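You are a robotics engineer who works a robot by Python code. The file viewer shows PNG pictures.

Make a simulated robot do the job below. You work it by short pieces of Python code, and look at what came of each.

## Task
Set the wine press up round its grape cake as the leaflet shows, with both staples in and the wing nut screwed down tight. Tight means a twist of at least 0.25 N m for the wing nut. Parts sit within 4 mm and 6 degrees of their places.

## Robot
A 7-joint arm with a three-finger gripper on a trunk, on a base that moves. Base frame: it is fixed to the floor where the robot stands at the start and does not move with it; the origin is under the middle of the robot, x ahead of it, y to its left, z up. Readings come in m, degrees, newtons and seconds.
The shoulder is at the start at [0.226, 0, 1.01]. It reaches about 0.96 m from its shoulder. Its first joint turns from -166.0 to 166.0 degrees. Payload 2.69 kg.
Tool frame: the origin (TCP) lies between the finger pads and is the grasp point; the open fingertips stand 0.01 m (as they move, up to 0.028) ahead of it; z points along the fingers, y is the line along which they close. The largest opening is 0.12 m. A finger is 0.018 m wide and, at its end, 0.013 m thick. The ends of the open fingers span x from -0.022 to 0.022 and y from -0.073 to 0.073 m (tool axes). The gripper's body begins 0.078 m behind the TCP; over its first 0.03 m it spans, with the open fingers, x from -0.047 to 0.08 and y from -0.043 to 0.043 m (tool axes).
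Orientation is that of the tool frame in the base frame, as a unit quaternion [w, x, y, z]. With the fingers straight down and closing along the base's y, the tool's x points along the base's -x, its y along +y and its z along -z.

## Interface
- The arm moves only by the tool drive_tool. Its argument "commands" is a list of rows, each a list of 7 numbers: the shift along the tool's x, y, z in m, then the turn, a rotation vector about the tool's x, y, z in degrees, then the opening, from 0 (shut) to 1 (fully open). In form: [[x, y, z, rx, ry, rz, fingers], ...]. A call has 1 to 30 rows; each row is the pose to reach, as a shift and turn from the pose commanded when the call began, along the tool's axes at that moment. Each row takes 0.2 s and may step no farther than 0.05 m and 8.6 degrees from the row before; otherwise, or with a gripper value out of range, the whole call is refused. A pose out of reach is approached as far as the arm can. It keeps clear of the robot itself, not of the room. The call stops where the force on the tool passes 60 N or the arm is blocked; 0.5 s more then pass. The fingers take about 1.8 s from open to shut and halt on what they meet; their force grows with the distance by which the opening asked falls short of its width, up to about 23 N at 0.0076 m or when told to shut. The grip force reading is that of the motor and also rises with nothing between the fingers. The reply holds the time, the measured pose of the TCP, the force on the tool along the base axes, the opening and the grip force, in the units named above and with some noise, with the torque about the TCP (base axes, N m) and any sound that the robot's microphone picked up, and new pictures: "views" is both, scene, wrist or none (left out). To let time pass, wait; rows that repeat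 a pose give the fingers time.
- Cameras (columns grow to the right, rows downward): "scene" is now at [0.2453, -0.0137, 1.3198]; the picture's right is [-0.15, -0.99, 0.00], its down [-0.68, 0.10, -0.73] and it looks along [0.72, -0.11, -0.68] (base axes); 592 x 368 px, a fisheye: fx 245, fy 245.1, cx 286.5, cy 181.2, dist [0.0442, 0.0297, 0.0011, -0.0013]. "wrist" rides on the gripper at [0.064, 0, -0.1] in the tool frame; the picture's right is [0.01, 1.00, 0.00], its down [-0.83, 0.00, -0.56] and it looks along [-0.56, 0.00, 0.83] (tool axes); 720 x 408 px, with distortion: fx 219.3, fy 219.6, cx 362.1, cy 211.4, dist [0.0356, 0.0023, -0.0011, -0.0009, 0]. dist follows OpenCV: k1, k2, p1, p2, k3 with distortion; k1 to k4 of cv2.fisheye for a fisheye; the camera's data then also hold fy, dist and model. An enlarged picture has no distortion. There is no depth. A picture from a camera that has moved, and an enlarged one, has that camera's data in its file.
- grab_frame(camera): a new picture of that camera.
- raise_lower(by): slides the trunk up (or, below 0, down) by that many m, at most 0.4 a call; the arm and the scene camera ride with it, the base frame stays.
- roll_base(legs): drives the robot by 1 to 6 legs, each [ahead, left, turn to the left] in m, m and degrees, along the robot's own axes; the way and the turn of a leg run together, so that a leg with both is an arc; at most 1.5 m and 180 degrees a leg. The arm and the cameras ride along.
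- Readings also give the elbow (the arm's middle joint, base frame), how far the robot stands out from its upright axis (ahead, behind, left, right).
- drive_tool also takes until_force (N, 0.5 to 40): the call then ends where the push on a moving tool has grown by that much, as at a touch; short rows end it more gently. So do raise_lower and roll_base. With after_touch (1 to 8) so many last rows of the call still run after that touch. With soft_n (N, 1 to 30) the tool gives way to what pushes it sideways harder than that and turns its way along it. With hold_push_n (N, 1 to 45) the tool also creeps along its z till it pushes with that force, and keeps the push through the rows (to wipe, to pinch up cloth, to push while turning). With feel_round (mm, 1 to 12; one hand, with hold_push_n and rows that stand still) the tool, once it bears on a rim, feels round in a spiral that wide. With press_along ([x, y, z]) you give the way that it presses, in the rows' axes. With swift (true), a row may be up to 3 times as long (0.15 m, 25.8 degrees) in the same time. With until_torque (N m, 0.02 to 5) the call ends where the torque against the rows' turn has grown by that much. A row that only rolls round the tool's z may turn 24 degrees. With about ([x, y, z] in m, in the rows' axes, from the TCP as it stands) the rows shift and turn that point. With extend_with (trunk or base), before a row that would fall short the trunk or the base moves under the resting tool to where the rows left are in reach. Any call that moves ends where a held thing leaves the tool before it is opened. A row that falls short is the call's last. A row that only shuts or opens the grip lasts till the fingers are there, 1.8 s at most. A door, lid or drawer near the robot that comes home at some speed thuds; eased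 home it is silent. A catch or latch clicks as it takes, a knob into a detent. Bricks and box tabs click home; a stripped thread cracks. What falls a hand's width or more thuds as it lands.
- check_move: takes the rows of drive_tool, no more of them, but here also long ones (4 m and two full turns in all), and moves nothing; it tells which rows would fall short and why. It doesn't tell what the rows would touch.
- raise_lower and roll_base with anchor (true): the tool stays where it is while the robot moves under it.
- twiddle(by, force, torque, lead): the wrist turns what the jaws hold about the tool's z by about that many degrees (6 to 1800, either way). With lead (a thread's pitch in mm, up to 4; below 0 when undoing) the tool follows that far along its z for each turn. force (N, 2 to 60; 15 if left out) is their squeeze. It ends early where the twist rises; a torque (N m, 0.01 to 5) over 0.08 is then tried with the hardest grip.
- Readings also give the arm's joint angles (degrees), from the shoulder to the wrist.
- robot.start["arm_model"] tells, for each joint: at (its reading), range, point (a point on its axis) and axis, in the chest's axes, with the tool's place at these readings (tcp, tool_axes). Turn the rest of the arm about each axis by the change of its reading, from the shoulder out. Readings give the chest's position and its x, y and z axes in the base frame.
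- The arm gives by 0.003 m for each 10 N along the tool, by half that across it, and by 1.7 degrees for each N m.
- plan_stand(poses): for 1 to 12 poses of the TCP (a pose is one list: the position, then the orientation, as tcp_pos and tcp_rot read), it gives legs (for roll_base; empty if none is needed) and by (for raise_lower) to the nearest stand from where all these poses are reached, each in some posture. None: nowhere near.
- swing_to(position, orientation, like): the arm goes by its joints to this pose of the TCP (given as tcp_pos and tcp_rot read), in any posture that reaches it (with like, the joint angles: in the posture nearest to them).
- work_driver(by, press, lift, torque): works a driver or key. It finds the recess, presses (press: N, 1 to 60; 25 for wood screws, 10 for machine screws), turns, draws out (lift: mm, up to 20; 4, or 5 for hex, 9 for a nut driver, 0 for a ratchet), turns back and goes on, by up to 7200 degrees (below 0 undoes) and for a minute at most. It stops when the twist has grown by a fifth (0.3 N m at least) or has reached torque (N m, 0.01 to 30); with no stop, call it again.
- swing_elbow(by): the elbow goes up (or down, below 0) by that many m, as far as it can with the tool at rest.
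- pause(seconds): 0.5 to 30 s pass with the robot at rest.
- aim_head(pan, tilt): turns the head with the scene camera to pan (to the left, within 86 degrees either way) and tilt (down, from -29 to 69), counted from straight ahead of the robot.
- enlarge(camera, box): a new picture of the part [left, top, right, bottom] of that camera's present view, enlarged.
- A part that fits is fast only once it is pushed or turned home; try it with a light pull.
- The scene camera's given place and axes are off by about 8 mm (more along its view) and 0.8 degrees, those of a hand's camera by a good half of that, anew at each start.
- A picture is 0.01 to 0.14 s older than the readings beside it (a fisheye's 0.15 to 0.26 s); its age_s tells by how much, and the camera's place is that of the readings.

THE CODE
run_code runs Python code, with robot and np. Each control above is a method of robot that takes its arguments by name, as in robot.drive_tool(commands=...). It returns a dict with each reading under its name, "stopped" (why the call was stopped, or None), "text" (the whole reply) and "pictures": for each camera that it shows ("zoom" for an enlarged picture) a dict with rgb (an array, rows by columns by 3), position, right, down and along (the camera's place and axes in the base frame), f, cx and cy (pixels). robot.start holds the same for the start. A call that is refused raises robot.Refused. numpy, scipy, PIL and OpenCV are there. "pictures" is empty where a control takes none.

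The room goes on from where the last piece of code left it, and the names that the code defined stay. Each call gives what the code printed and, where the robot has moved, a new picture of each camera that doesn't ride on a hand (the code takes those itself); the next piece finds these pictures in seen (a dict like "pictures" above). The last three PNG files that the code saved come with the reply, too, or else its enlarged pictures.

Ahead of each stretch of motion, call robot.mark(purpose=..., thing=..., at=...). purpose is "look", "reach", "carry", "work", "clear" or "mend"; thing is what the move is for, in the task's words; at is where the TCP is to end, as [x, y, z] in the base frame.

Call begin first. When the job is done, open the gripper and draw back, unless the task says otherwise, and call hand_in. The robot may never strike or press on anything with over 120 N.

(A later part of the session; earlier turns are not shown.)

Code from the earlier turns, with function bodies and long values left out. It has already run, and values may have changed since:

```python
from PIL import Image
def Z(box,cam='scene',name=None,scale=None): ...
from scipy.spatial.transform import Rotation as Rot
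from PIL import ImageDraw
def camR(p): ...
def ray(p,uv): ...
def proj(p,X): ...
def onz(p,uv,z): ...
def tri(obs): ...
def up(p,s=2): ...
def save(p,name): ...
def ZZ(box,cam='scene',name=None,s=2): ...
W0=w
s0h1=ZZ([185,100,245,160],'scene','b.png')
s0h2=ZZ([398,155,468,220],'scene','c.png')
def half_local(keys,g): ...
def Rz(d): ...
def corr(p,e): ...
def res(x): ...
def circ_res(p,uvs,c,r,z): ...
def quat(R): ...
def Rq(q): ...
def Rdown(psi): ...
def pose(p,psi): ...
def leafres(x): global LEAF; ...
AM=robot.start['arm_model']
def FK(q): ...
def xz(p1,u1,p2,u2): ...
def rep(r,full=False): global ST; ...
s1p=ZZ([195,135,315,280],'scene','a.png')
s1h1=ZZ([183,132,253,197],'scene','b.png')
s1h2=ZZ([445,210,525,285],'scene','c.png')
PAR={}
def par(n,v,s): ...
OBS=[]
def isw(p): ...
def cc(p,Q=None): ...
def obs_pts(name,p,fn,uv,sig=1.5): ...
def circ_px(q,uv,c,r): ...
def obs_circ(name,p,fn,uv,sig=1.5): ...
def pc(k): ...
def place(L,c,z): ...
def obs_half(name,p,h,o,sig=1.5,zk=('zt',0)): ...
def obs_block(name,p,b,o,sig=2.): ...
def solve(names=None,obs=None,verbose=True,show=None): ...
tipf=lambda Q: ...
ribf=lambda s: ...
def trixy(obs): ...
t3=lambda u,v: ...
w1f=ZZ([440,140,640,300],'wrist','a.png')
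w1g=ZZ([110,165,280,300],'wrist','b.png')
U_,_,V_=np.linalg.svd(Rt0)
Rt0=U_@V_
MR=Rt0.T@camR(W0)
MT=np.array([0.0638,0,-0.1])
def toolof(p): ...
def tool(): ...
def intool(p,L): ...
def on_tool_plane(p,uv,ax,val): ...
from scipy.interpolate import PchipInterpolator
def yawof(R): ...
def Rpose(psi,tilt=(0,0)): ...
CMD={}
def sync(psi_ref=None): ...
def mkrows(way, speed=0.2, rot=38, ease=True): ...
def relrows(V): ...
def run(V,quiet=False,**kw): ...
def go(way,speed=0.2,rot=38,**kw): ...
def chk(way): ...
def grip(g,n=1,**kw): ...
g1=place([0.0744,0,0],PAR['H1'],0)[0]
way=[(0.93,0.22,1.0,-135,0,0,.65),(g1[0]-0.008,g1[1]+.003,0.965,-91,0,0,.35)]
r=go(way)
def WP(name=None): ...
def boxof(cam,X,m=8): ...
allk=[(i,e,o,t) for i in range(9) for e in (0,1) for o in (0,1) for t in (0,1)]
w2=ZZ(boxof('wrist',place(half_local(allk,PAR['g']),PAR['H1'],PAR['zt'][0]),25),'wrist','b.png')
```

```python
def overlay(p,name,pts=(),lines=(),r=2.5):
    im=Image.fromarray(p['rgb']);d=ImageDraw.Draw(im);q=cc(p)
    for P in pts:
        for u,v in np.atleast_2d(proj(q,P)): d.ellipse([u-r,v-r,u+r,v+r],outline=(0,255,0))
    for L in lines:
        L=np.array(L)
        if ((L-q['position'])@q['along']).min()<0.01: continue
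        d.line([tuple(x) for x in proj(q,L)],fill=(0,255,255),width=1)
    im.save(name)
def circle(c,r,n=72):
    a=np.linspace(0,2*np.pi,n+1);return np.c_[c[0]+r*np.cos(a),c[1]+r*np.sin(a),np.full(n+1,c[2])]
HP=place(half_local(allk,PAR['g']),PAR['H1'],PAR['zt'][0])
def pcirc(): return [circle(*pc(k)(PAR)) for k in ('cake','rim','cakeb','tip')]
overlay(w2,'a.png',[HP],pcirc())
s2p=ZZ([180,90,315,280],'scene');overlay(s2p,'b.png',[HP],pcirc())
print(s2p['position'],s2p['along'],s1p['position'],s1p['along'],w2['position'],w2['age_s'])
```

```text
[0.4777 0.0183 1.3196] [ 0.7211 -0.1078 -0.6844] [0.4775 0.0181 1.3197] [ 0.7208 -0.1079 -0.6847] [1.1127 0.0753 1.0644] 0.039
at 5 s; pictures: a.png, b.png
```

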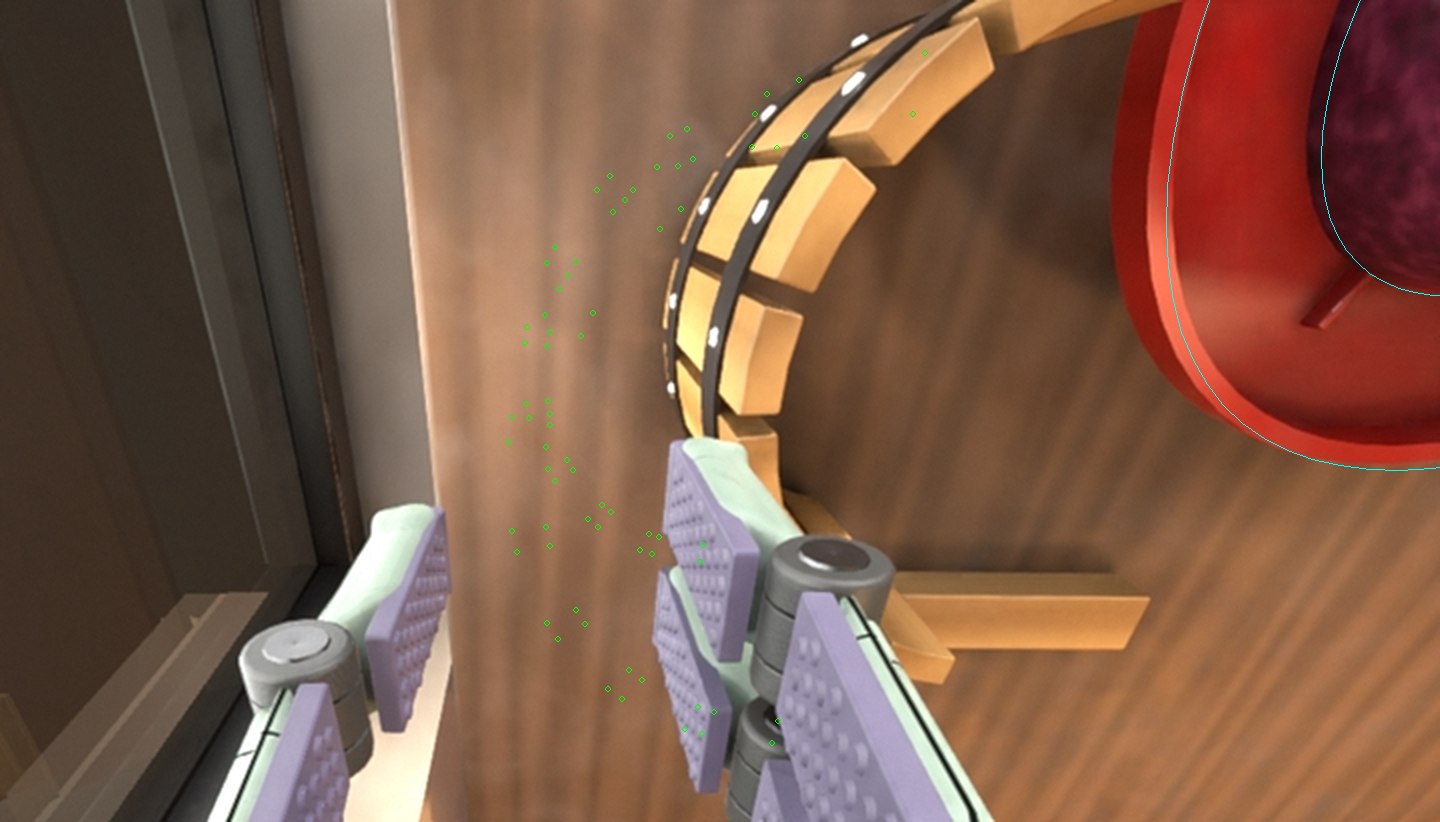

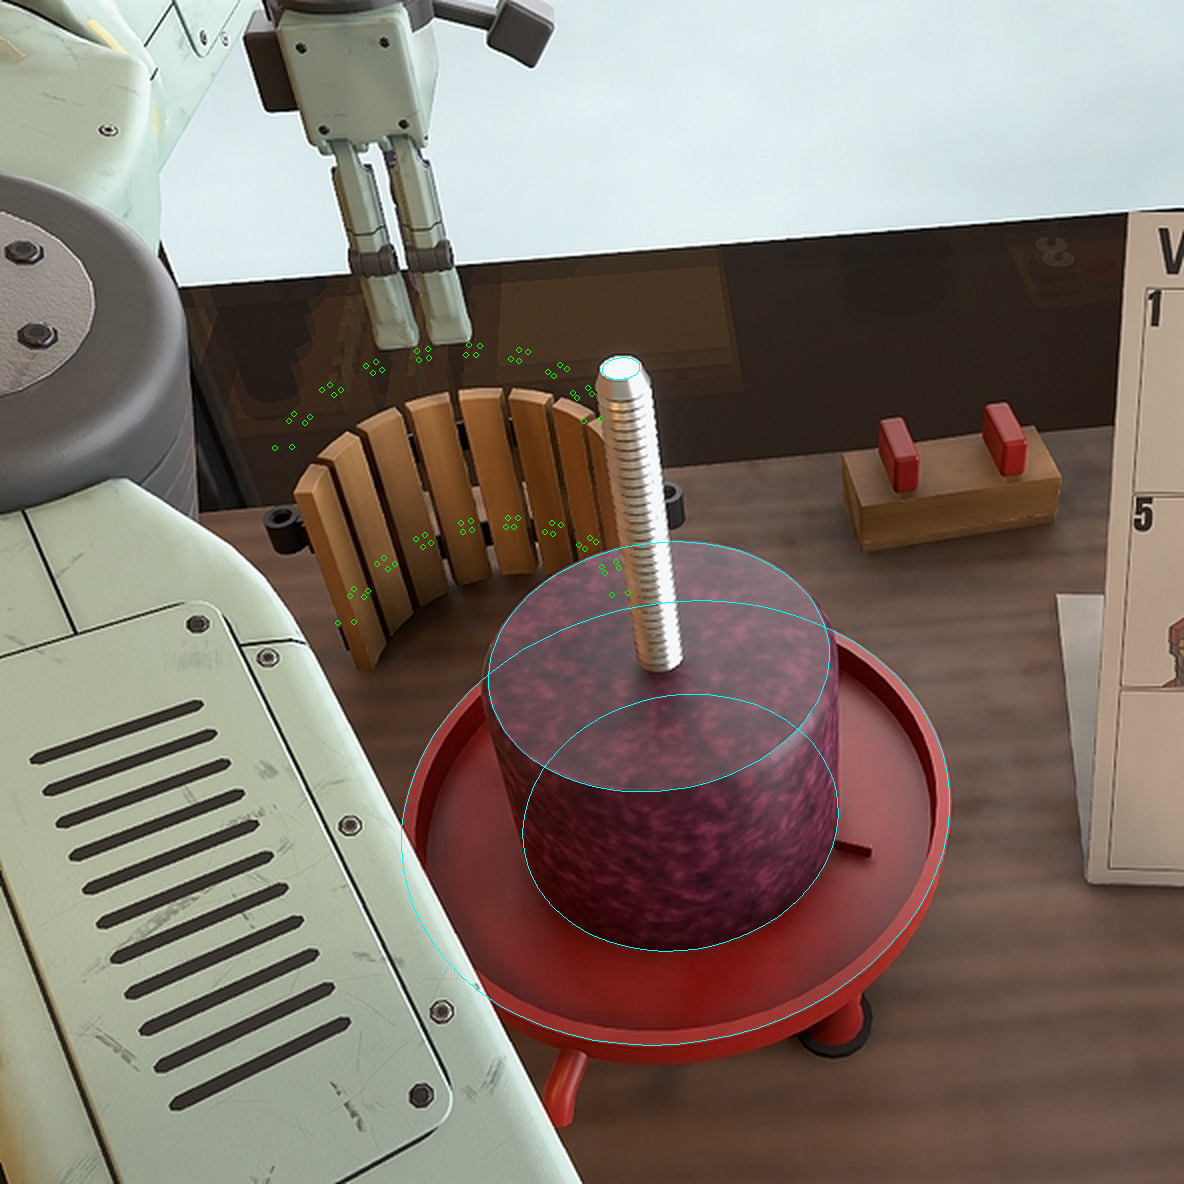

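```python
par('H1b',[1.0,.12,0],[.05,.05,10])
obs_half('s2h1',s2p,'H1b',{(0,0,1,1):(295,493),(0,0,0,1):(314,493),(0,1,0,1):(327,467),(0,1,1,1):(310,464),(1,0,1,1):(315,456),(1,1,1,1):(347,432),(2,0,1,1):(356,427),(2,1,1,1):(395,407),(3,0,1,1):(405,403),(3,1,1,1):(448,392),(4,0,1,1):(459,391),(4,1,1,1):(502,388),(5,0,1,1):(513,389),(5,1,1,1):(553,395),(0,0,1,0):(358,669),(0,0,0,0):(374,669)})
solve(['H1b'],OBS[-1:])
topk=[k for k in allk if k[3]==1]
for k,uv in zip(topk,proj(cc(w2),place(half_local(topk,PAR['g']),PAR['H1b'],PAR['zt'][0]))): print(k,uv.round(),end='; ')
w2r=ZZ([530,20,720,160],'wrist','a.png');s2g=ZZ([170,30,250,150],'scene','b.png');w2f=ZZ([290,130,430,270],'wrist','c.png')
```

```text
H1b [ 1.0038  0.1239 -4.312 ] +- [0.0004 0.0003 0.3249]
{'s2h1': 0.7}
(0, 0, 0, 1) [918. 681.]; (0, 0, 1, 1) [907. 704.]; (0, 1, 0, 1) [855. 668.]; (0, 1, 1, 1) [838. 691.]; (1, 0, 0, 1) [840. 662.]; (1, 0, 1, 1) [821. 684.]; (1, 1, 0, 1) [788. 629.]; (1, 1, 1, 1) [763. 649.]; (2, 0, 0, 1) [777. 618.]; (2, 0, 1, 1) [751. 637.]; (2, 1, 0, 1) [741. 564.]; (2, 1, 1, 1) [710. 579.]; (3, 0, 0, 1) [735. 548.]; (3, 0, 1, 1) [702. 561.]; (3, 1, 0, 1) [722. 475.]; (3, 1, 1, 1) [686. 480.]; (4, 0, 0, 1) [723. 453.]; (4, 0, 1, 1) [686. 456.]; (4, 1, 0, 1) [739. 364.]; (4, 1, 1, 1) [702. 355.]; (5, 0, 0, 1) [748. 339.]; (5, 0, 1, 1) [711. 327.]; (5, 1, 0, 1) [801. 241.]; (5, 1, 1, 1) [768. 214.]; (6, 0, 0, 1) [819. 215.]; (6, 0, 1, 1) [788. 185.]; (6, 1, 0, 1) [908. 124.]; (6, 1, 1, 1) [888.  78.]; (7, 0, 0, 1) [935. 103.]; (7, 0, 1, 1) [919.  53.]; (7, 1, 0, 1) [1049.   40.]; (7, 1, 1, 1) [1051.  -23.]; (8, 0, 0, 1) [1080.   29.]; (8, 0, 1, 1) [1087.  -36.]; (8, 1, 0, 1) [1197.   12.]; (8, 1, 1, 1) [1223.  -56.];
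at 5 s; pictures: a.png, b.png, c.png
```

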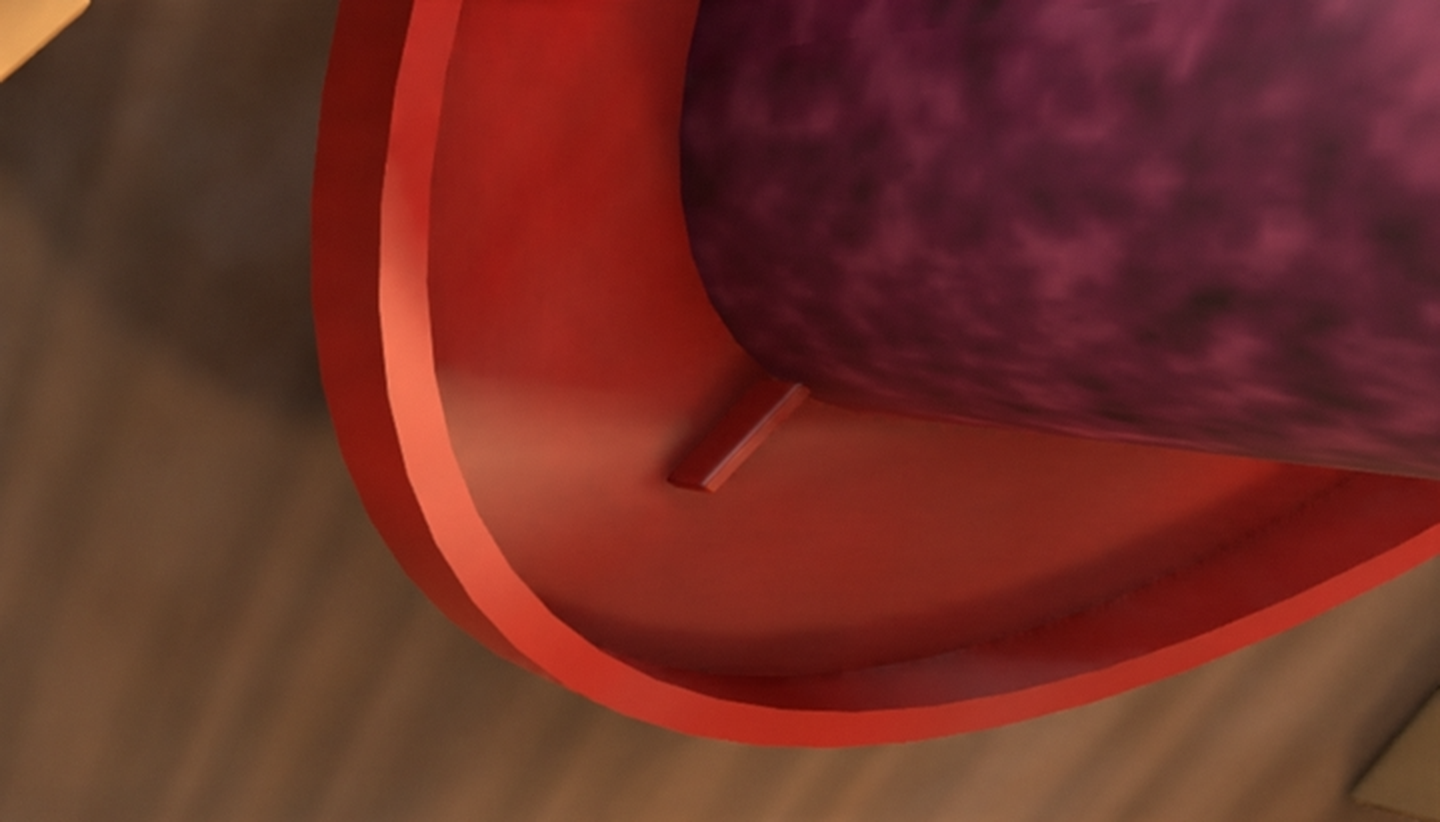

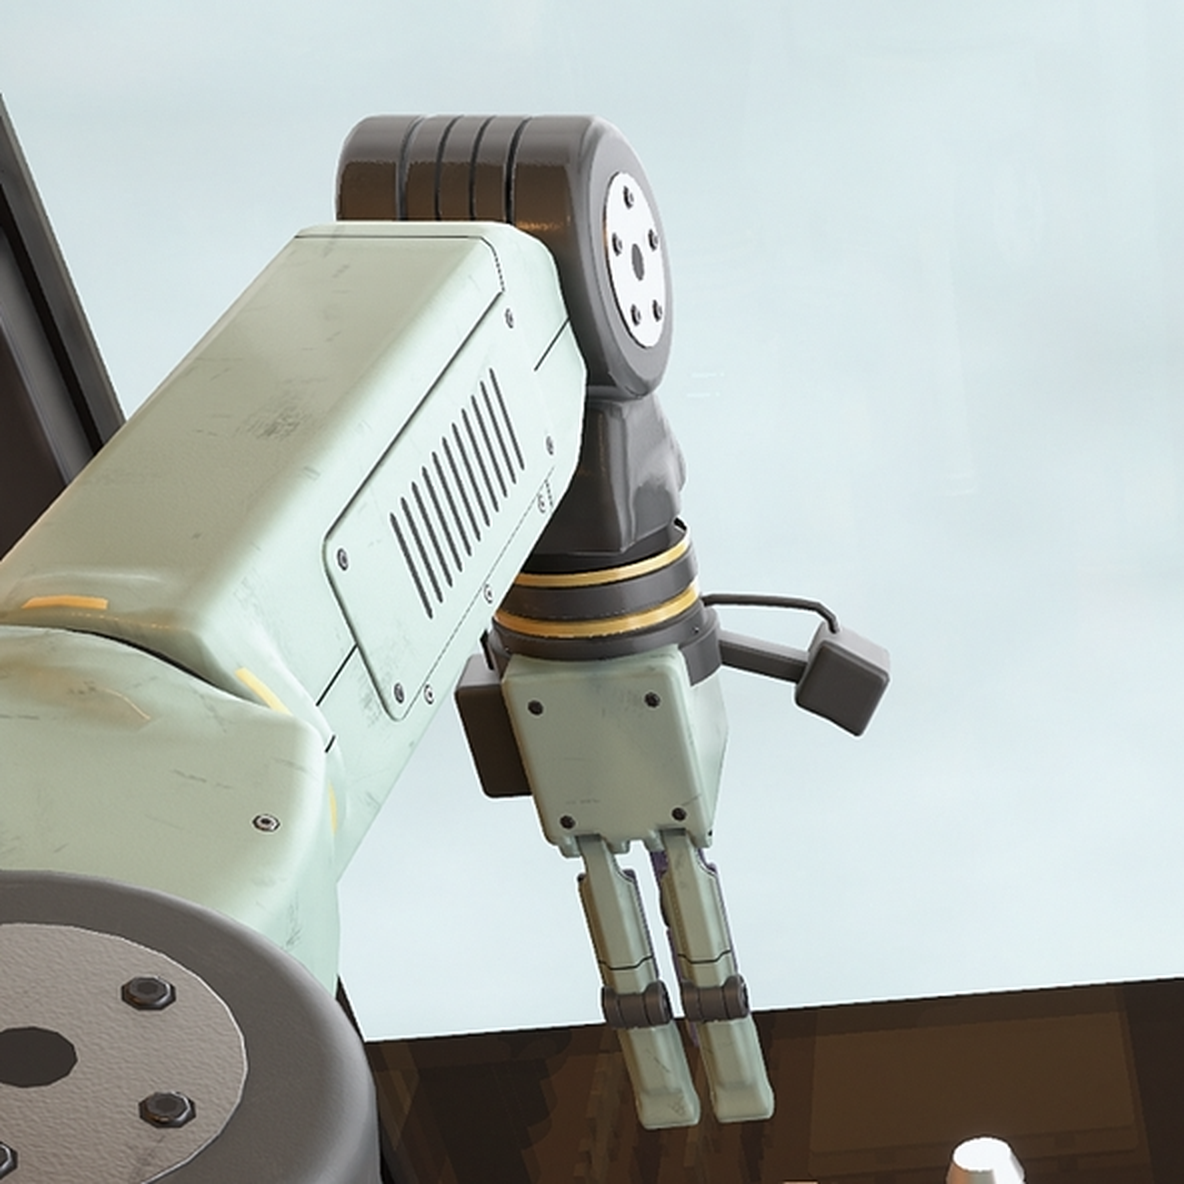

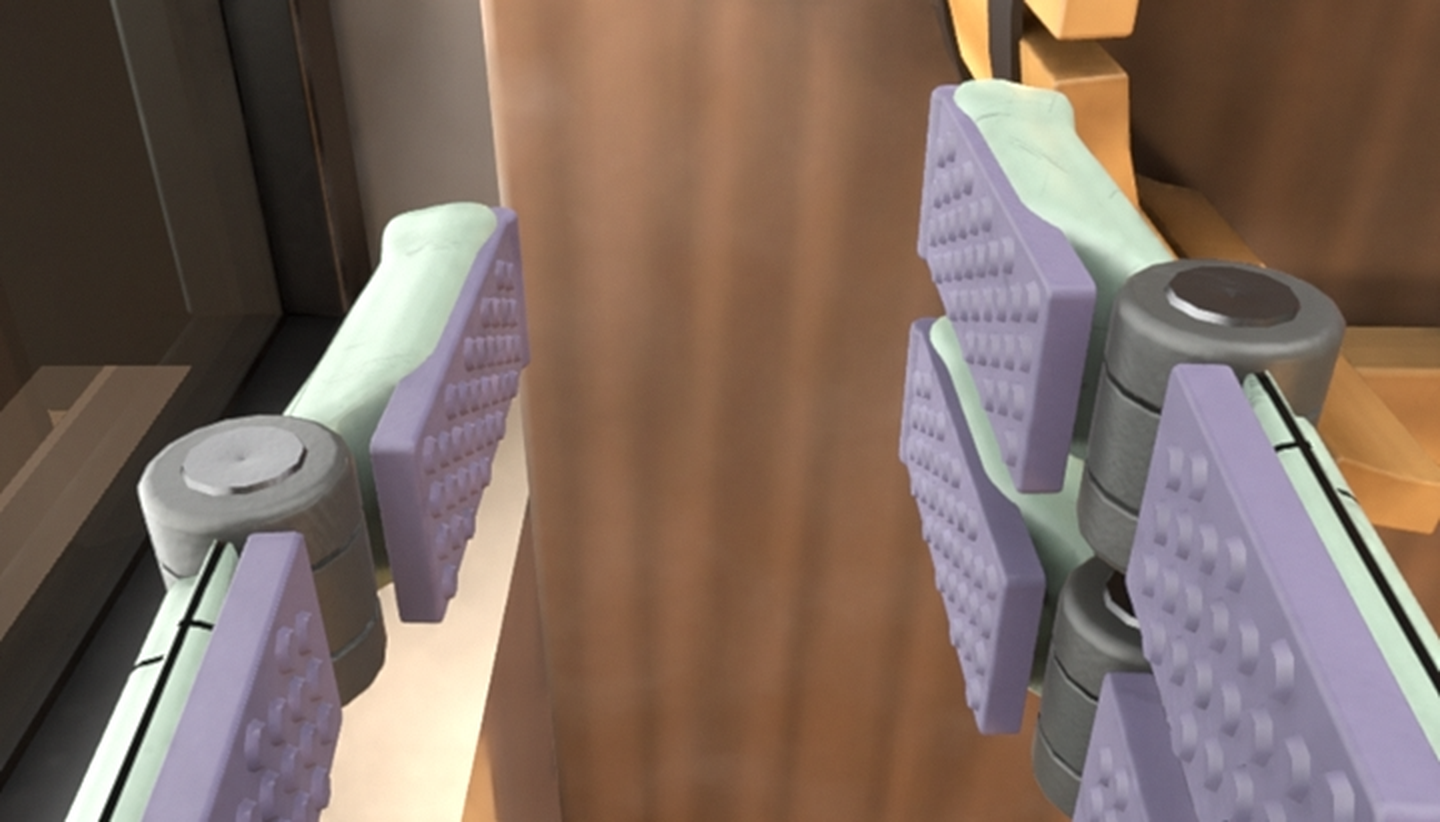

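```python
OBS.pop()
r=robot.pause(seconds=0.5);rep(r);print(sync())
s2p=ZZ([183,135,263,215],'scene','a.png')
w2=ZZ([380,0,560,235],'wrist','b.png')
w2r=ZZ([530,20,720,160],'wrist','c.png')
```

```text
time: 5.7 | tcp_pos: [1.1117, 0.1407, 0.9639] | tcp_rot: [-0.003, -0.7, 0.714, 0.0] | force: [-0.1, -0.3, 0.3] | mean force: [-0.19, -0.25, -0.15] | ft_torque: [0.01, -0.03, 0.04] | grip_width: 0.0422 | gripper_force: 0.0 | joint angles: [-33.0, 110.3, 96.9, 45.8, 70.4, 99.5, 78.1] | elbow: [0.7617, 0.1884, 1.1307] | trunk travel left (down, up): [-0.587, 0.026] | robot x, y, heading: [0.237, 0.0319, 0.1] | chest position: [0.3585, 0.0308, 1.0106]
[  1.1128   0.1388   0.9654 -91.1344  -0.1635   0.1303]
at 6 s; pictures: scene, a.png, b.png, c.png
```

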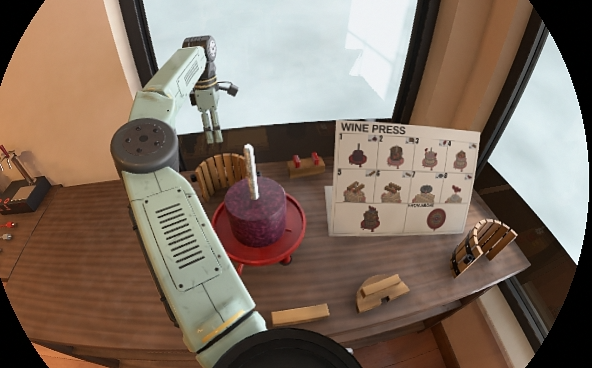

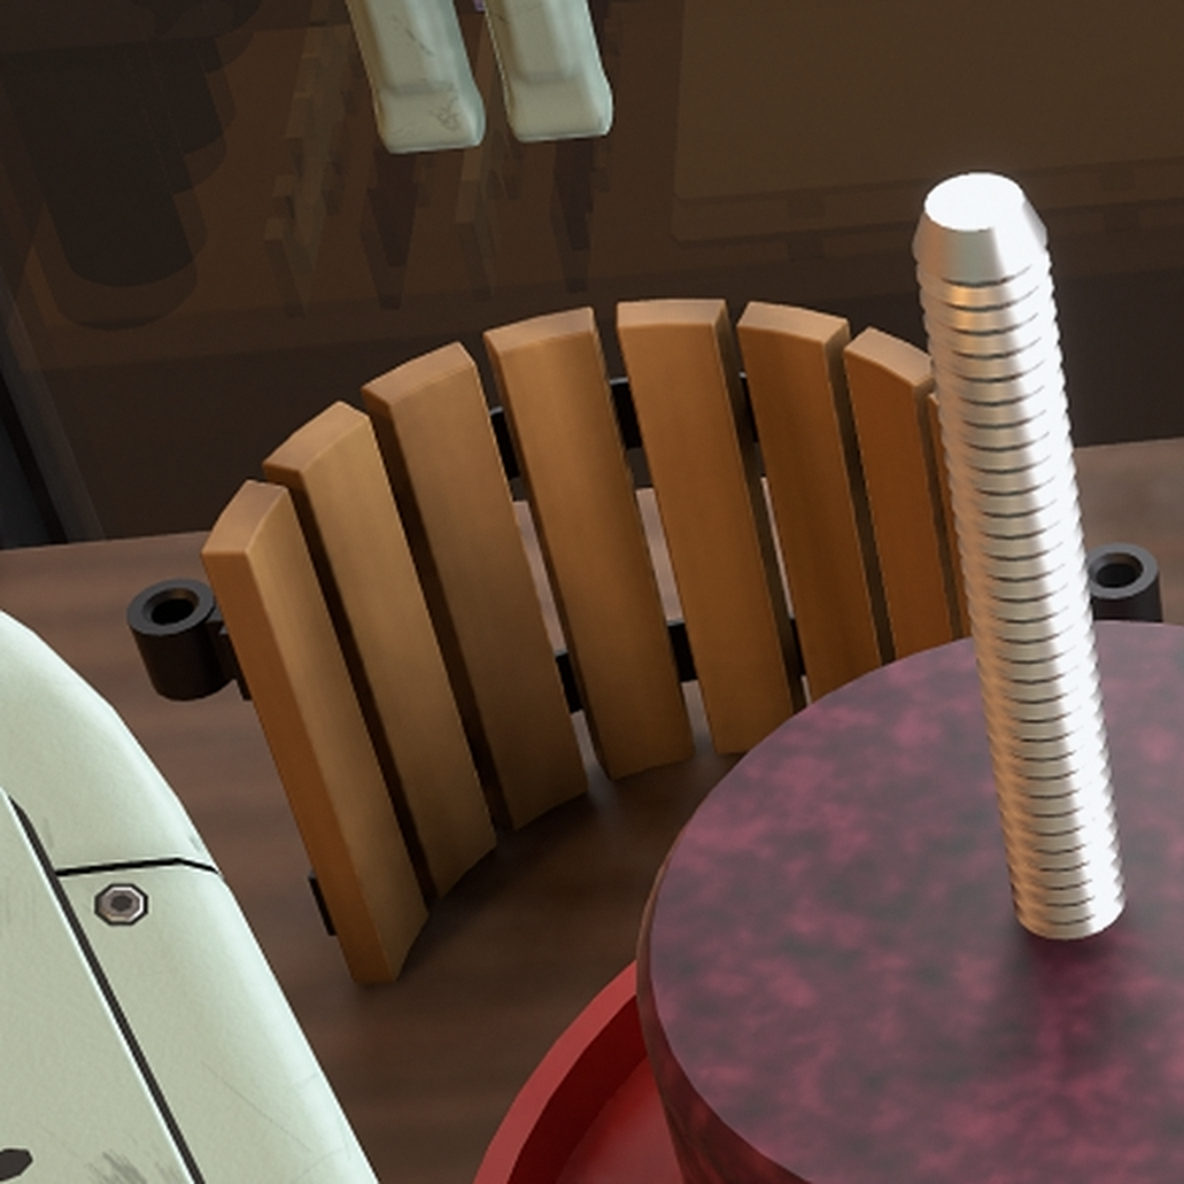

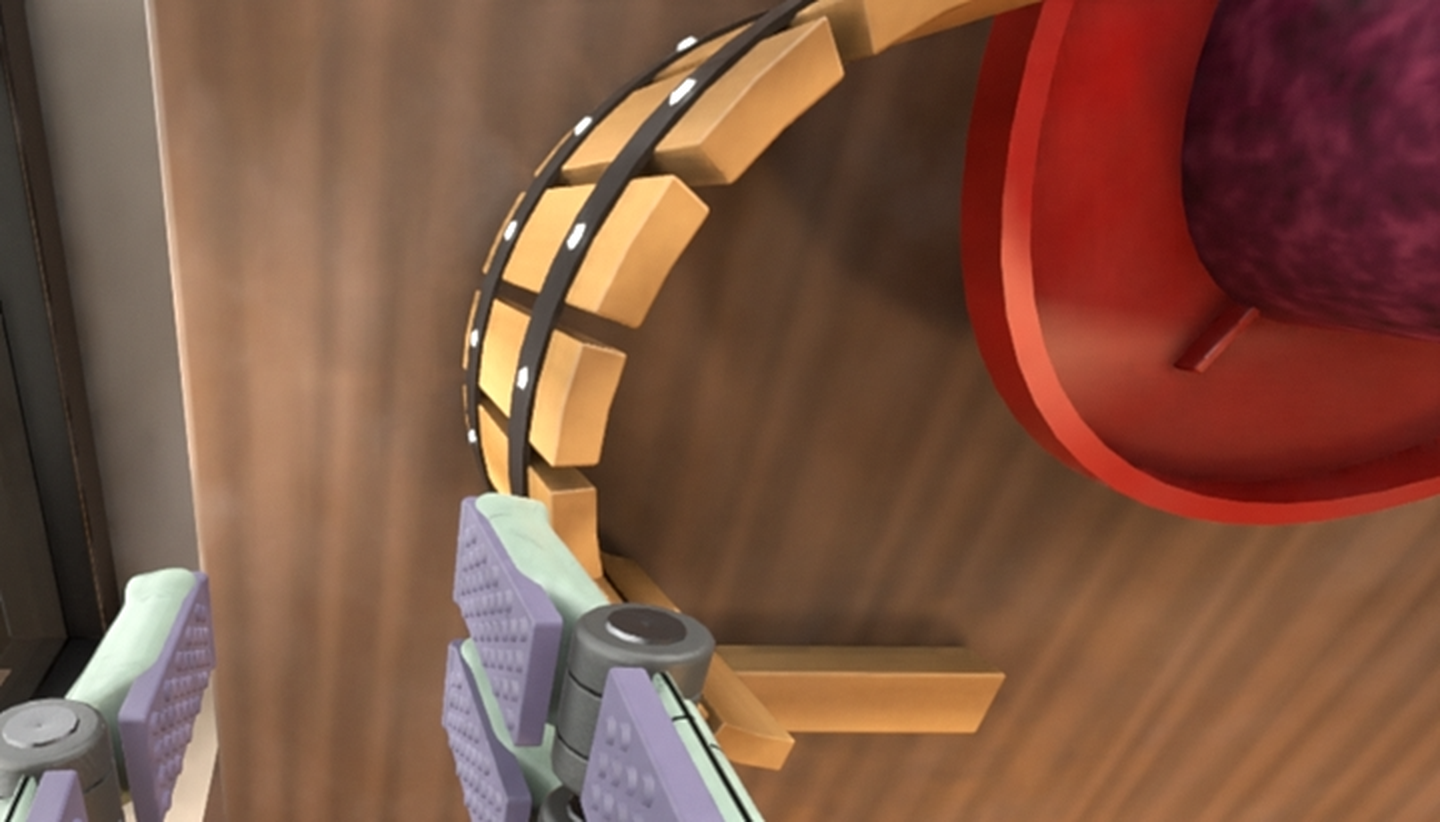

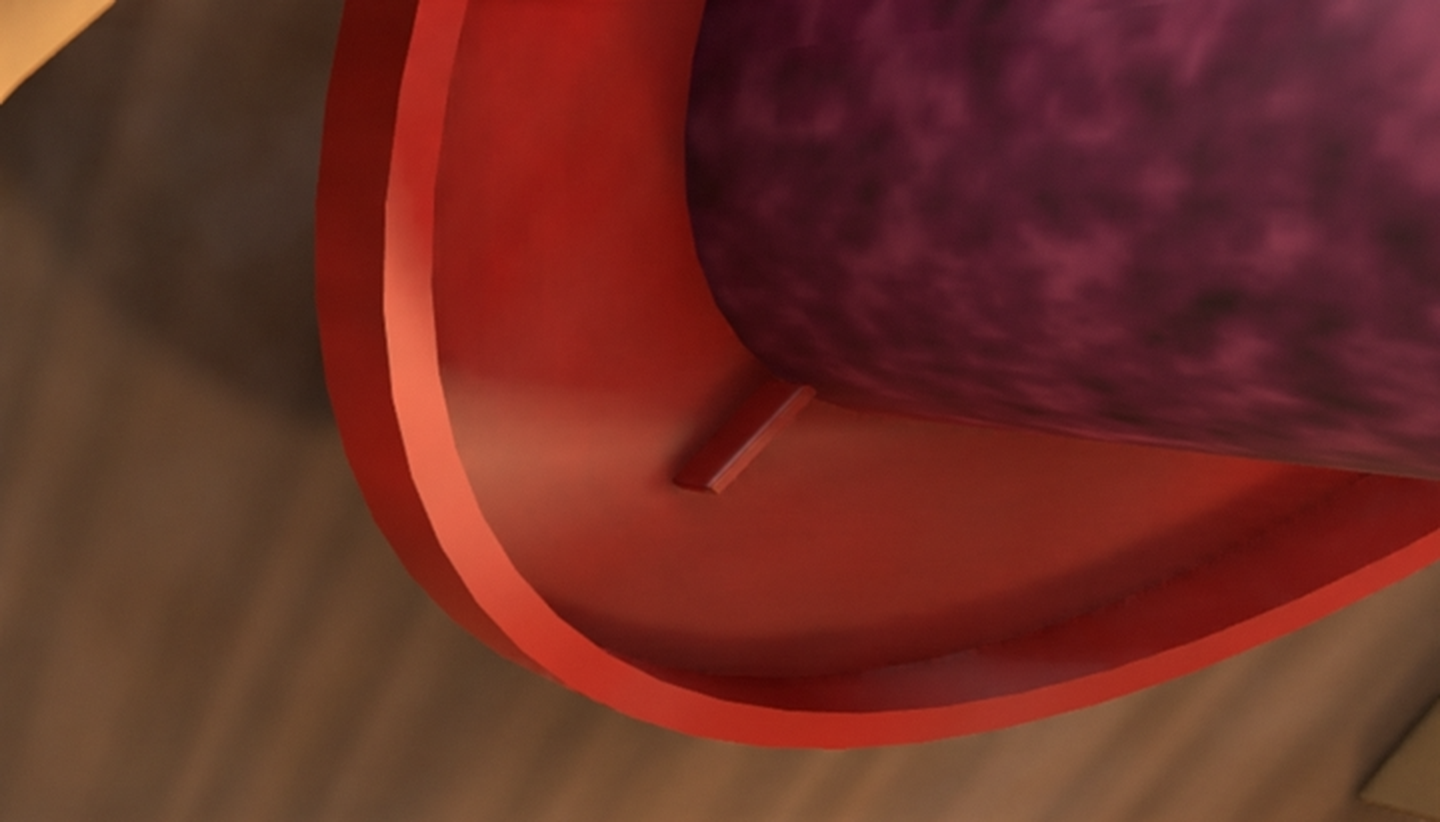

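```python
obs_half('s2h1',s2p,'H1b',{(0,0,1,1):(202,553),(0,0,0,1):(247,554),(0,1,0,1):(286,490),(0,1,1,1):(247,480),(1,0,1,1):(263,464),(1,0,0,1):(301,474),(1,1,0,1):(368,419),(1,1,1,1):(339,401),
(2,0,1,1):(361,388),(2,0,0,1):(386,405),(2,1,0,1):(472,364),(2,1,1,1):(459,342),(3,0,1,1):(484,333),(3,0,0,1):(496,356),(3,1,0,1):(589,331),(3,1,1,1):(591,308),(4,0,1,1):(618,303),(4,0,0,1):(617,327),(4,1,0,1):(711,324),(4,1,1,1):(724,300),
(5,0,1,1):(749,302),(5,0,0,1):(737,326),(5,1,0,1):(824,342),(5,1,1,1):(848,321),(6,0,1,1):(869,327),(6,0,0,1):(844,350),(6,1,0,1):(912,386),
(0,0,1,0):(355,983),(0,0,0,0):(396,982),(0,1,0,0):(429,914),(1,0,0,0):(441,901),(1,1,0,0):(497,844),(2,0,0,0):(515,829),(2,1,0,0):(587,792),(3,0,0,0):(609,779),(3,1,0,0):(693,758),(4,0,0,0):(716,754)},2)
obs_half('w2h1',w2,'H1b',{(0,0,0,1):(795,741),(0,0,1,1):(779,769),(3,1,0,1):(595,488),(3,1,1,1):(551,490),(4,0,0,1):(598,464),(4,0,1,1):(555,465),(4,1,0,1):(626,355),(4,1,1,1):(583,344),(5,0,0,1):(638,327),(5,0,1,1):(596,311),(5,1,0,1):(709,209),(5,1,1,1):(673,174),(6,0,0,1):(730,183),(6,0,1,1):(699,146),(6,1,0,1):(844,74),(6,1,1,1):(826,17)},1.2)
obs_block('w2C',w2,'C',{(-1,-1,1):(1004,674),(-1,1,1):(974,733),(-1,-1,0):(965,647)})
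obs_pts('w2rib',w2r,ribf(1),(715,490),2)
obs_circ('w2rim',w2r,pc('rim'),[(400,90),(384,270),(396,410),(450,560),(550,676),(680,733),(830,748),(1000,727),(1200,667),(1400,582)],3)
obs_circ('w2cakeb',w2r,pc('cakeb'),[(696,40),(685,140),(692,230),(715,300),(750,350)],3)
obs_pts('s2tip',s2p,tipf,(973,201),2)
par('eye',[.012,.091,.105],.02)
eyef=lambda h,s,zk=('zt',0):(lambda Q:place([[Q['eye'][0],k*Q['eye'][1],Q['eye'][2]] for k in s],Q[h],Q[zk[0]][zk[1]]))
obs_pts('s2eye',s2p,eyef('H1b',(1,-1)),[(171,606),(1119,571)]);obs_pts('s1eye',s1h1,eyef('H1',(1,)),[(116,608)]);obs_pts('s0eye',s0h1,eyef('H1',(1,)),[(109,556)])
obs_pts('s0eye2',s0h2,eyef('H2',(1,)),[(230,602)]);obs_pts('s1eye2',s1h2,eyef('H2',(1,)),[(313,605)])
solve()
print(on_tool_plane(w1f,[(417,80),(372,238),(355,300),(316,428),(746,318),(643,514),(600,595),(524,738)],1,0.06))
print(on_tool_plane(w1g,[(1026,82),(1076,252),(690,408),(792,606)],1,-0.06))
print(on_tool_plane(w2f,[(934,88),(918,255),(912,322),(900,456)],1,0.0211))
print(on_tool_plane(w2f,[(517,211),(529,363)],1,-0.0211))
```

```text
es [-0.0102 -0.0013 -0.0066 -0.1322  0.5539  0.8019] +- [0.0004 0.0025 0.0024 0.0201 0.017  0.0174]
ew [-0.0008  0.0014  0.0043  0.0973  0.4877  0.3052] +- [0.0004 0.0019 0.0029 0.0437 0.0523 0.0368]
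zt [0.7744] +- [0.0034]
g [0.0718 0.0805 0.1244 4.0087 2.2509] +- [0.0001 0.0001 0.0001 0.0465 0.1106]
H1 [ 1.0484  0.1387 -1.0643] +- [0.0003 0.0002 0.077 ]
H2 [ 0.614  -0.5172  3.7608] +- [0.0004 0.0004 0.0541]
A [ 0.6222  0.1357 92.2409] +- [0.0003 0.0003 0.137 ]
B [ 0.6214 -0.0231 89.0572] +- [0.0003 0.0003 0.1538]
C [ 0.9148  0.2422 -1.7357] +- [0.0003 0.0002 0.1662]
bd [0.1186 0.0267 0.0226] +- [0.0002 0.0002 0.0003]
P [  0.8487   0.0392 -25.3024] +- [0.0003 0.0003 0.2133]
cake [0.0657 0.9319] +- [0.0002 0.0035]
cakeb [0.0685 0.8316] +- [0.0006 0.0035]
rim [0.1167 0.846 ] +- [0.0001 0.0035]
tip [0.006  1.0671] +- [0.02   0.0035]
rib [0.0856 0.8387] +- [0.0002 0.0035]
H1b [ 0.9876  0.1196 -6.3476] +- [0.0003 0.0002 0.076 ]
eye [0.0122 0.0943 0.1034] +- [0.0002 0.0001 0.0002]
{'s0h1': 1.7, 's0h2': 1.7, 's1h1': 1.3, 's1h2': 1.3, 'w1h1': 1.1, 's0A': 0.8, 'w0A': 1.1, 's0B': 1.0, 'w0B': 1.5, 's0C': 1.2, 'w0C': 1.4, 's1A': 1.3, 's1B': 0.9, 's1C': 0.9, 'w1C': 1.2, 'w1A': 2.6, 'w1B': 2.2, 's0cake': 1.6, 's0rim': 2.7, 's0cakeb': 1.8, 's1cake': 1.6, 's1rim': 2.6, 's1cakeb': 0.8, 'w1rim': 1.5, 'w1cake': 1.3, 's0tip': 0.9, 's1tip': 0.8, 's0rib': 1.4, 's1rib': 1.2, 'w1rib': 0.5, 'w0rib': 0.4, 's2h1': 1.2, 'w2h1': 1.2, 'w2C': 0.8, 'w2rib': 1.2, 'w2rim': 1.6, 'w2cakeb': 0.6, 's2tip': 0.9, 's2eye': 1.3, 's1eye': 0.9, 's0eye': 1.5, 's0eye2': 0.5, 's1eye2': 0.5}
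[[ 0.0207  0.06    0.0153]
 [ 0.0029  0.06    0.0149]
 [-0.0049  0.06    0.0146]
 [-0.0232  0.06    0.0148]
 [ 0.0218  0.06   -0.0336]
 [ 0.0049  0.06   -0.0335]
 [-0.0035  0.06   -0.0335]
 [-0.0208  0.06   -0.0333]]
[[ 0.0087 -0.06    0.0129]
 [-0.009  -0.06    0.0127]
 [ 0.0099 -0.06   -0.0344]
 [-0.0066 -0.06   -0.0346]]
[[ 0.0207  0.0211  0.0336]
 [ 0.0023  0.0211  0.0341]
 [-0.0058  0.0211  0.034 ]
 [-0.0236  0.0211  0.0339]]
[[ 0.0101 -0.0211  0.0273]
 [-0.0067 -0.0211  0.0261]]
at 6 s; pictures: none, as the robot has not moved
```

```python
ez=(MR@PAR['ew'][:3])[2]-0.0035; print(MR@PAR['ew'][:3],ez)
OBS.append(('ez',lambda Q:np.array([((MR@Q['ew'][:3])[2]-ez)/0.0002]),1))
solve(show=['ew','es','zt','H1b','P','cake','cakeb','rim','tip','rib'])
print(on_tool_plane(w2f,[(934,88),(918,255),(912,322),(900,456)],1,0.0211))
print(on_tool_plane(w2f,[(517,211),(529,363)],1,-0.0211))
zt=PAR['zt'][0]; ztop=zt+PAR['g'][2]; zg=ztop-0.019+0.028
g1=place([0.0744,0,0],PAR['H1b'],zg)[0]; psi1=PAR['H1b'][2]-90; print(g1,psi1)
ends=place(half_local([(8,1,0,0),(8,1,1,0),(0,0,0,0)],PAR['g']),PAR['H1b'],zt);print(np.linalg.norm(ends[:,:2]-PAR['P'][:2],axis=1))
robot.mark(purpose='reach',thing='far basket half',at=[float(x) for x in g1])
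r=go([(g1[0]+.002,g1[1]+.001,zg+0.028,psi1,0,0,.3),(*g1,psi1,0,0,.28)],speed=0.1)
W3=WP('a.png');overlay(W3,'a.png',[place(half_local(topk,PAR['g']),PAR['H1b'],zt)])
```

```text
[-0.0035 -0.0008  0.0028] -0.0006899241944528793
ew [-0.0008  0.0033  0.0014  0.0975  0.4869  0.3054] +- [0.0004 0.0003 0.0002 0.0437 0.0523 0.0368]
es [-0.0102 -0.0038 -0.009  -0.132   0.5539  0.8019] +- [0.0004 0.0004 0.0003 0.0201 0.017  0.0174]
zt [0.7778] +- [0.0003]
H1b [ 0.9876  0.1196 -6.3478] +- [0.0003 0.0002 0.076 ]
P [  0.8487   0.0392 -25.3025] +- [0.0003 0.0003 0.2133]
cake [0.0657 0.9353] +- [0.0002 0.0004]
cakeb [0.0685 0.8351] +- [0.0006 0.0009]
rim [0.1167 0.8495] +- [0.0001 0.0004]
tip [0.006  1.0706] +- [0.02   0.0004]
rib [0.0856 0.8422] +- [0.0002 0.0004]
{'s0h1': 1.7, 's0h2': 1.7, 's1h1': 1.3, 's1h2': 1.3, 'w1h1': 1.1, 's0A': 0.8, 'w0A': 1.1, 's0B': 1.0, 'w0B': 1.5, 's0C': 1.2, 'w0C': 1.4, 's1A': 1.3, 's1B': 0.9, 's1C': 0.9, 'w1C': 1.2, 'w1A': 2.6, 'w1B': 2.2, 's0cake': 1.6, 's0rim': 2.7, 's0cakeb': 1.8, 's1cake': 1.6, 's1rim': 2.6, 's1cakeb': 0.8, 'w1rim': 1.5, 'w1cake': 1.3, 's0tip': 0.9, 's1tip': 0.8, 's0rib': 1.4, 's1rib': 1.2, 'w1rib': 0.5, 'w0rib': 0.4, 's2h1': 1.2, 'w2h1': 1.2, 'w2C': 0.8, 'w2rib': 1.2, 'w2rim': 1.6, 'w2cakeb': 0.6, 's2tip': 0.9, 's2eye': 1.3, 's1eye': 0.9, 's0eye': 1.5, 's0eye2': 0.5, 's1eye2': 0.5, 'ez': 0.1}
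[[ 0.0207  0.0211  0.03  ]
 [ 0.0023  0.0211  0.0305]
 [-0.0058  0.0211  0.0305]
 [-0.0236  0.0211  0.0303]]
[[ 0.0101 -0.0211  0.0239]
 [-0.0067 -0.0211  0.0226]]
[1.0615 0.1114 0.9112] -96.34783726461615
[0.134  0.1331 0.2129]
time: 7.3 | tcp_pos: [1.0599, 0.1116, 0.9118] | tcp_rot: [0.0, -0.667, 0.745, -0.001] | force: [-0.4, -0.9, 0.3] | ft_torque: [-0.04, -0.01, 0.03] | grip_width: 0.0341 | gripper_force: 0.0 | joint angles: [-44.5, 109.3, 94.8, 72.4, 70.2, 91.4, 69.3] | elbow: [0.7237, 0.2449, 1.1257] | joints allow a turn about the tool's z of: [100.0, -250.0] | trunk travel left (down, up): [-0.587, 0.026] | robot x, y, heading: [0.237, 0.0319, 0.1] | chest position: [0.3585, 0.0309, 1.0106]
   cmd [  1.0615   0.1114   0.9112 -96.3478   0.       0.    ] meas [  1.0618   0.1107   0.912  -96.4983  -0.0937  -0.0311]
at 7 s; pictures: scene, a.png
```

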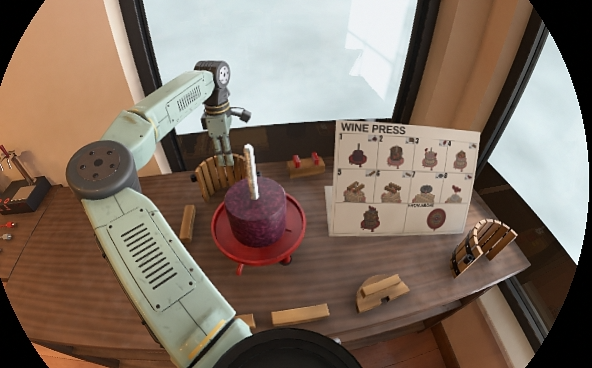

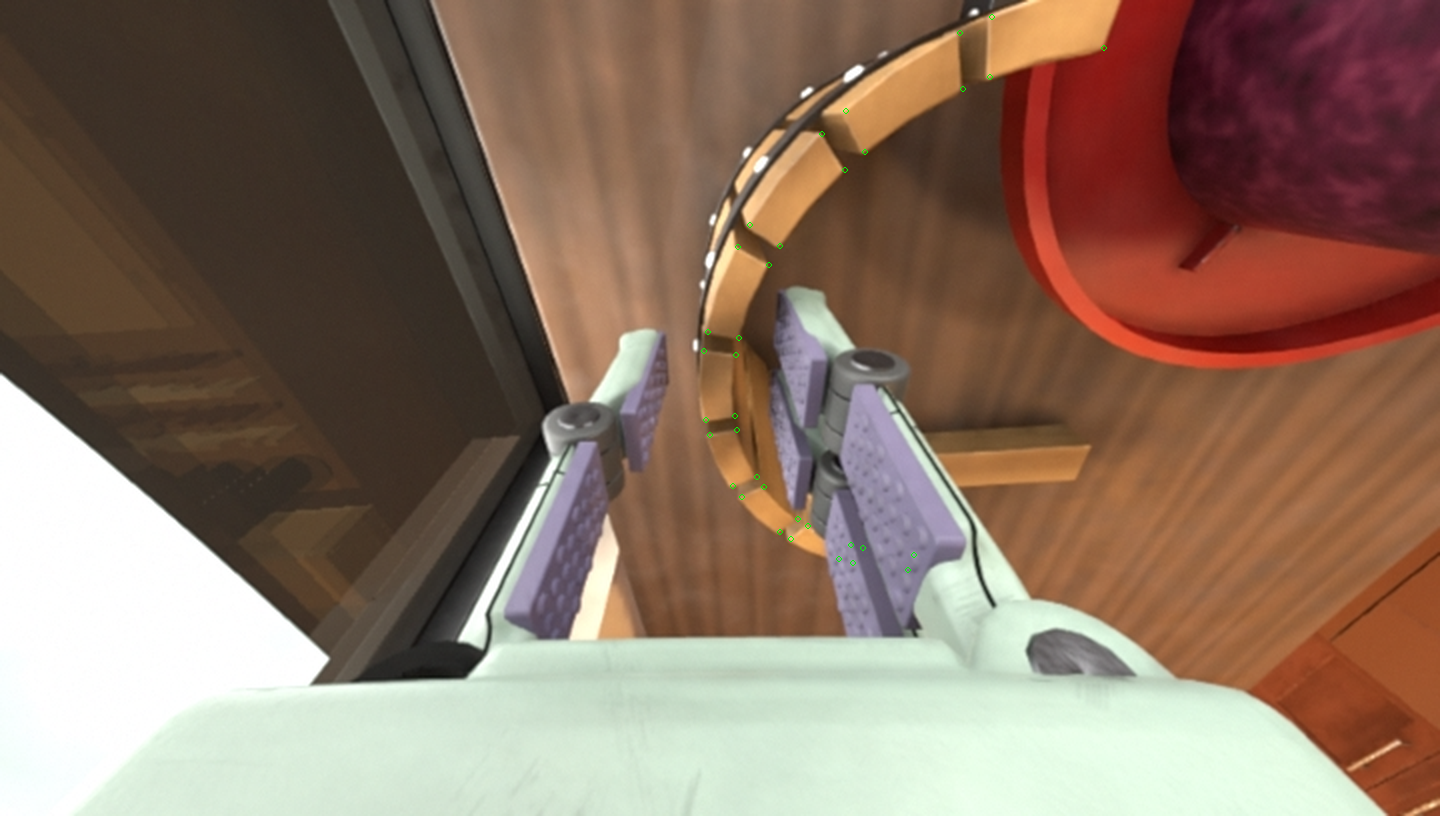

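```python
r=grip(0)
def PF(u,v,z): return place([u,v,0],PAR['P'],z)[0]
Pyaw=PAR['P'][2]
zfl=PAR['cakeb'][1]; zpl=zg+(zfl-zt); print(zpl)
if 0.005<r['grip_width']<0.016:
    robot.mark(purpose='carry',thing='far basket half',at=[float(x) for x in PF(0.0744,0,zpl)])
    r=go([(g1[0]+.003,g1[1],zg+0.06,psi1,0,0,0),(g1[0]+.002,g1[1]-.008,zg+0.095,psi1-1,0,0,0),(*PF(0.0744+0.10,0.035,zg+.1),Pyaw-88,0,0,0),(*PF(0.0744+0.07,0,zg+.09),Pyaw-90,0,0,0)],speed=0.13)
    W4=WP('a.png'); s4=ZZ([205,110,335,270],'scene','b.png'); w4=ZZ([335,0,640,320],'wrist','c.png')
```

```text
time: 8.0 | tcp_pos: [1.0599, 0.1118, 0.9118] | tcp_rot: [0.0, -0.667, 0.745, -0.001] | force: [-1.7, 0.1, 0.3] | mean force: [-0.16, 0.3, 0.07] | ft_torque: [-0.02, -0.03, -0.01] | grip_width: 0.0132 | gripper_force: 22.8 | joint angles: [-44.5, 109.3, 94.7, 72.4, 70.2, 91.4, 69.3] | elbow: [0.7237, 0.2449, 1.1257] | joints allow a turn about the tool's z of: [100.0, -250.0] | trunk travel left (down, up): [-0.587, 0.026] | robot x, y, heading: [0.237, 0.0319, 0.1] | chest position: [0.3585, 0.0309, 1.0106]
   cmd [  1.0615   0.1114   0.9112 -96.3478   0.       0.    ] meas [  1.0618   0.1109   0.912  -96.4932  -0.1167  -0.0316]
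0.9684442040734565
time: 10.9 | tcp_pos: [0.9796, -0.0243, 1.0033] | tcp_rot: [0.0, -0.535, 0.845, 0.0] | force: [0.0, 0.6, -2.9] | ft_torque: [-0.03, -0.08, 0.0] | grip_width: 0.0132 | gripper_force: 22.5 | joint angles: [-41.8, 115.5, 81.9, 87.0, 64.7, 98.5, 66.5] | elbow: [0.7228, 0.2222, 1.1682] | joints allow a turn about the tool's z of: [110.0, -240.0] | trunk travel left (down, up): [-0.587, 0.026] | robot x, y, heading: [0.237, 0.0319, 0.1] | chest position: [0.359, 0.0303, 1.0103]
   cmd [   0.9792   -0.0225    1.0012 -115.3025    0.        0.    ] meas [   0.9797   -0.0255    1.0021 -115.3215    0.1233   -0.0929]
at 11 s; pictures: scene, a.png, b.png, c.png
```

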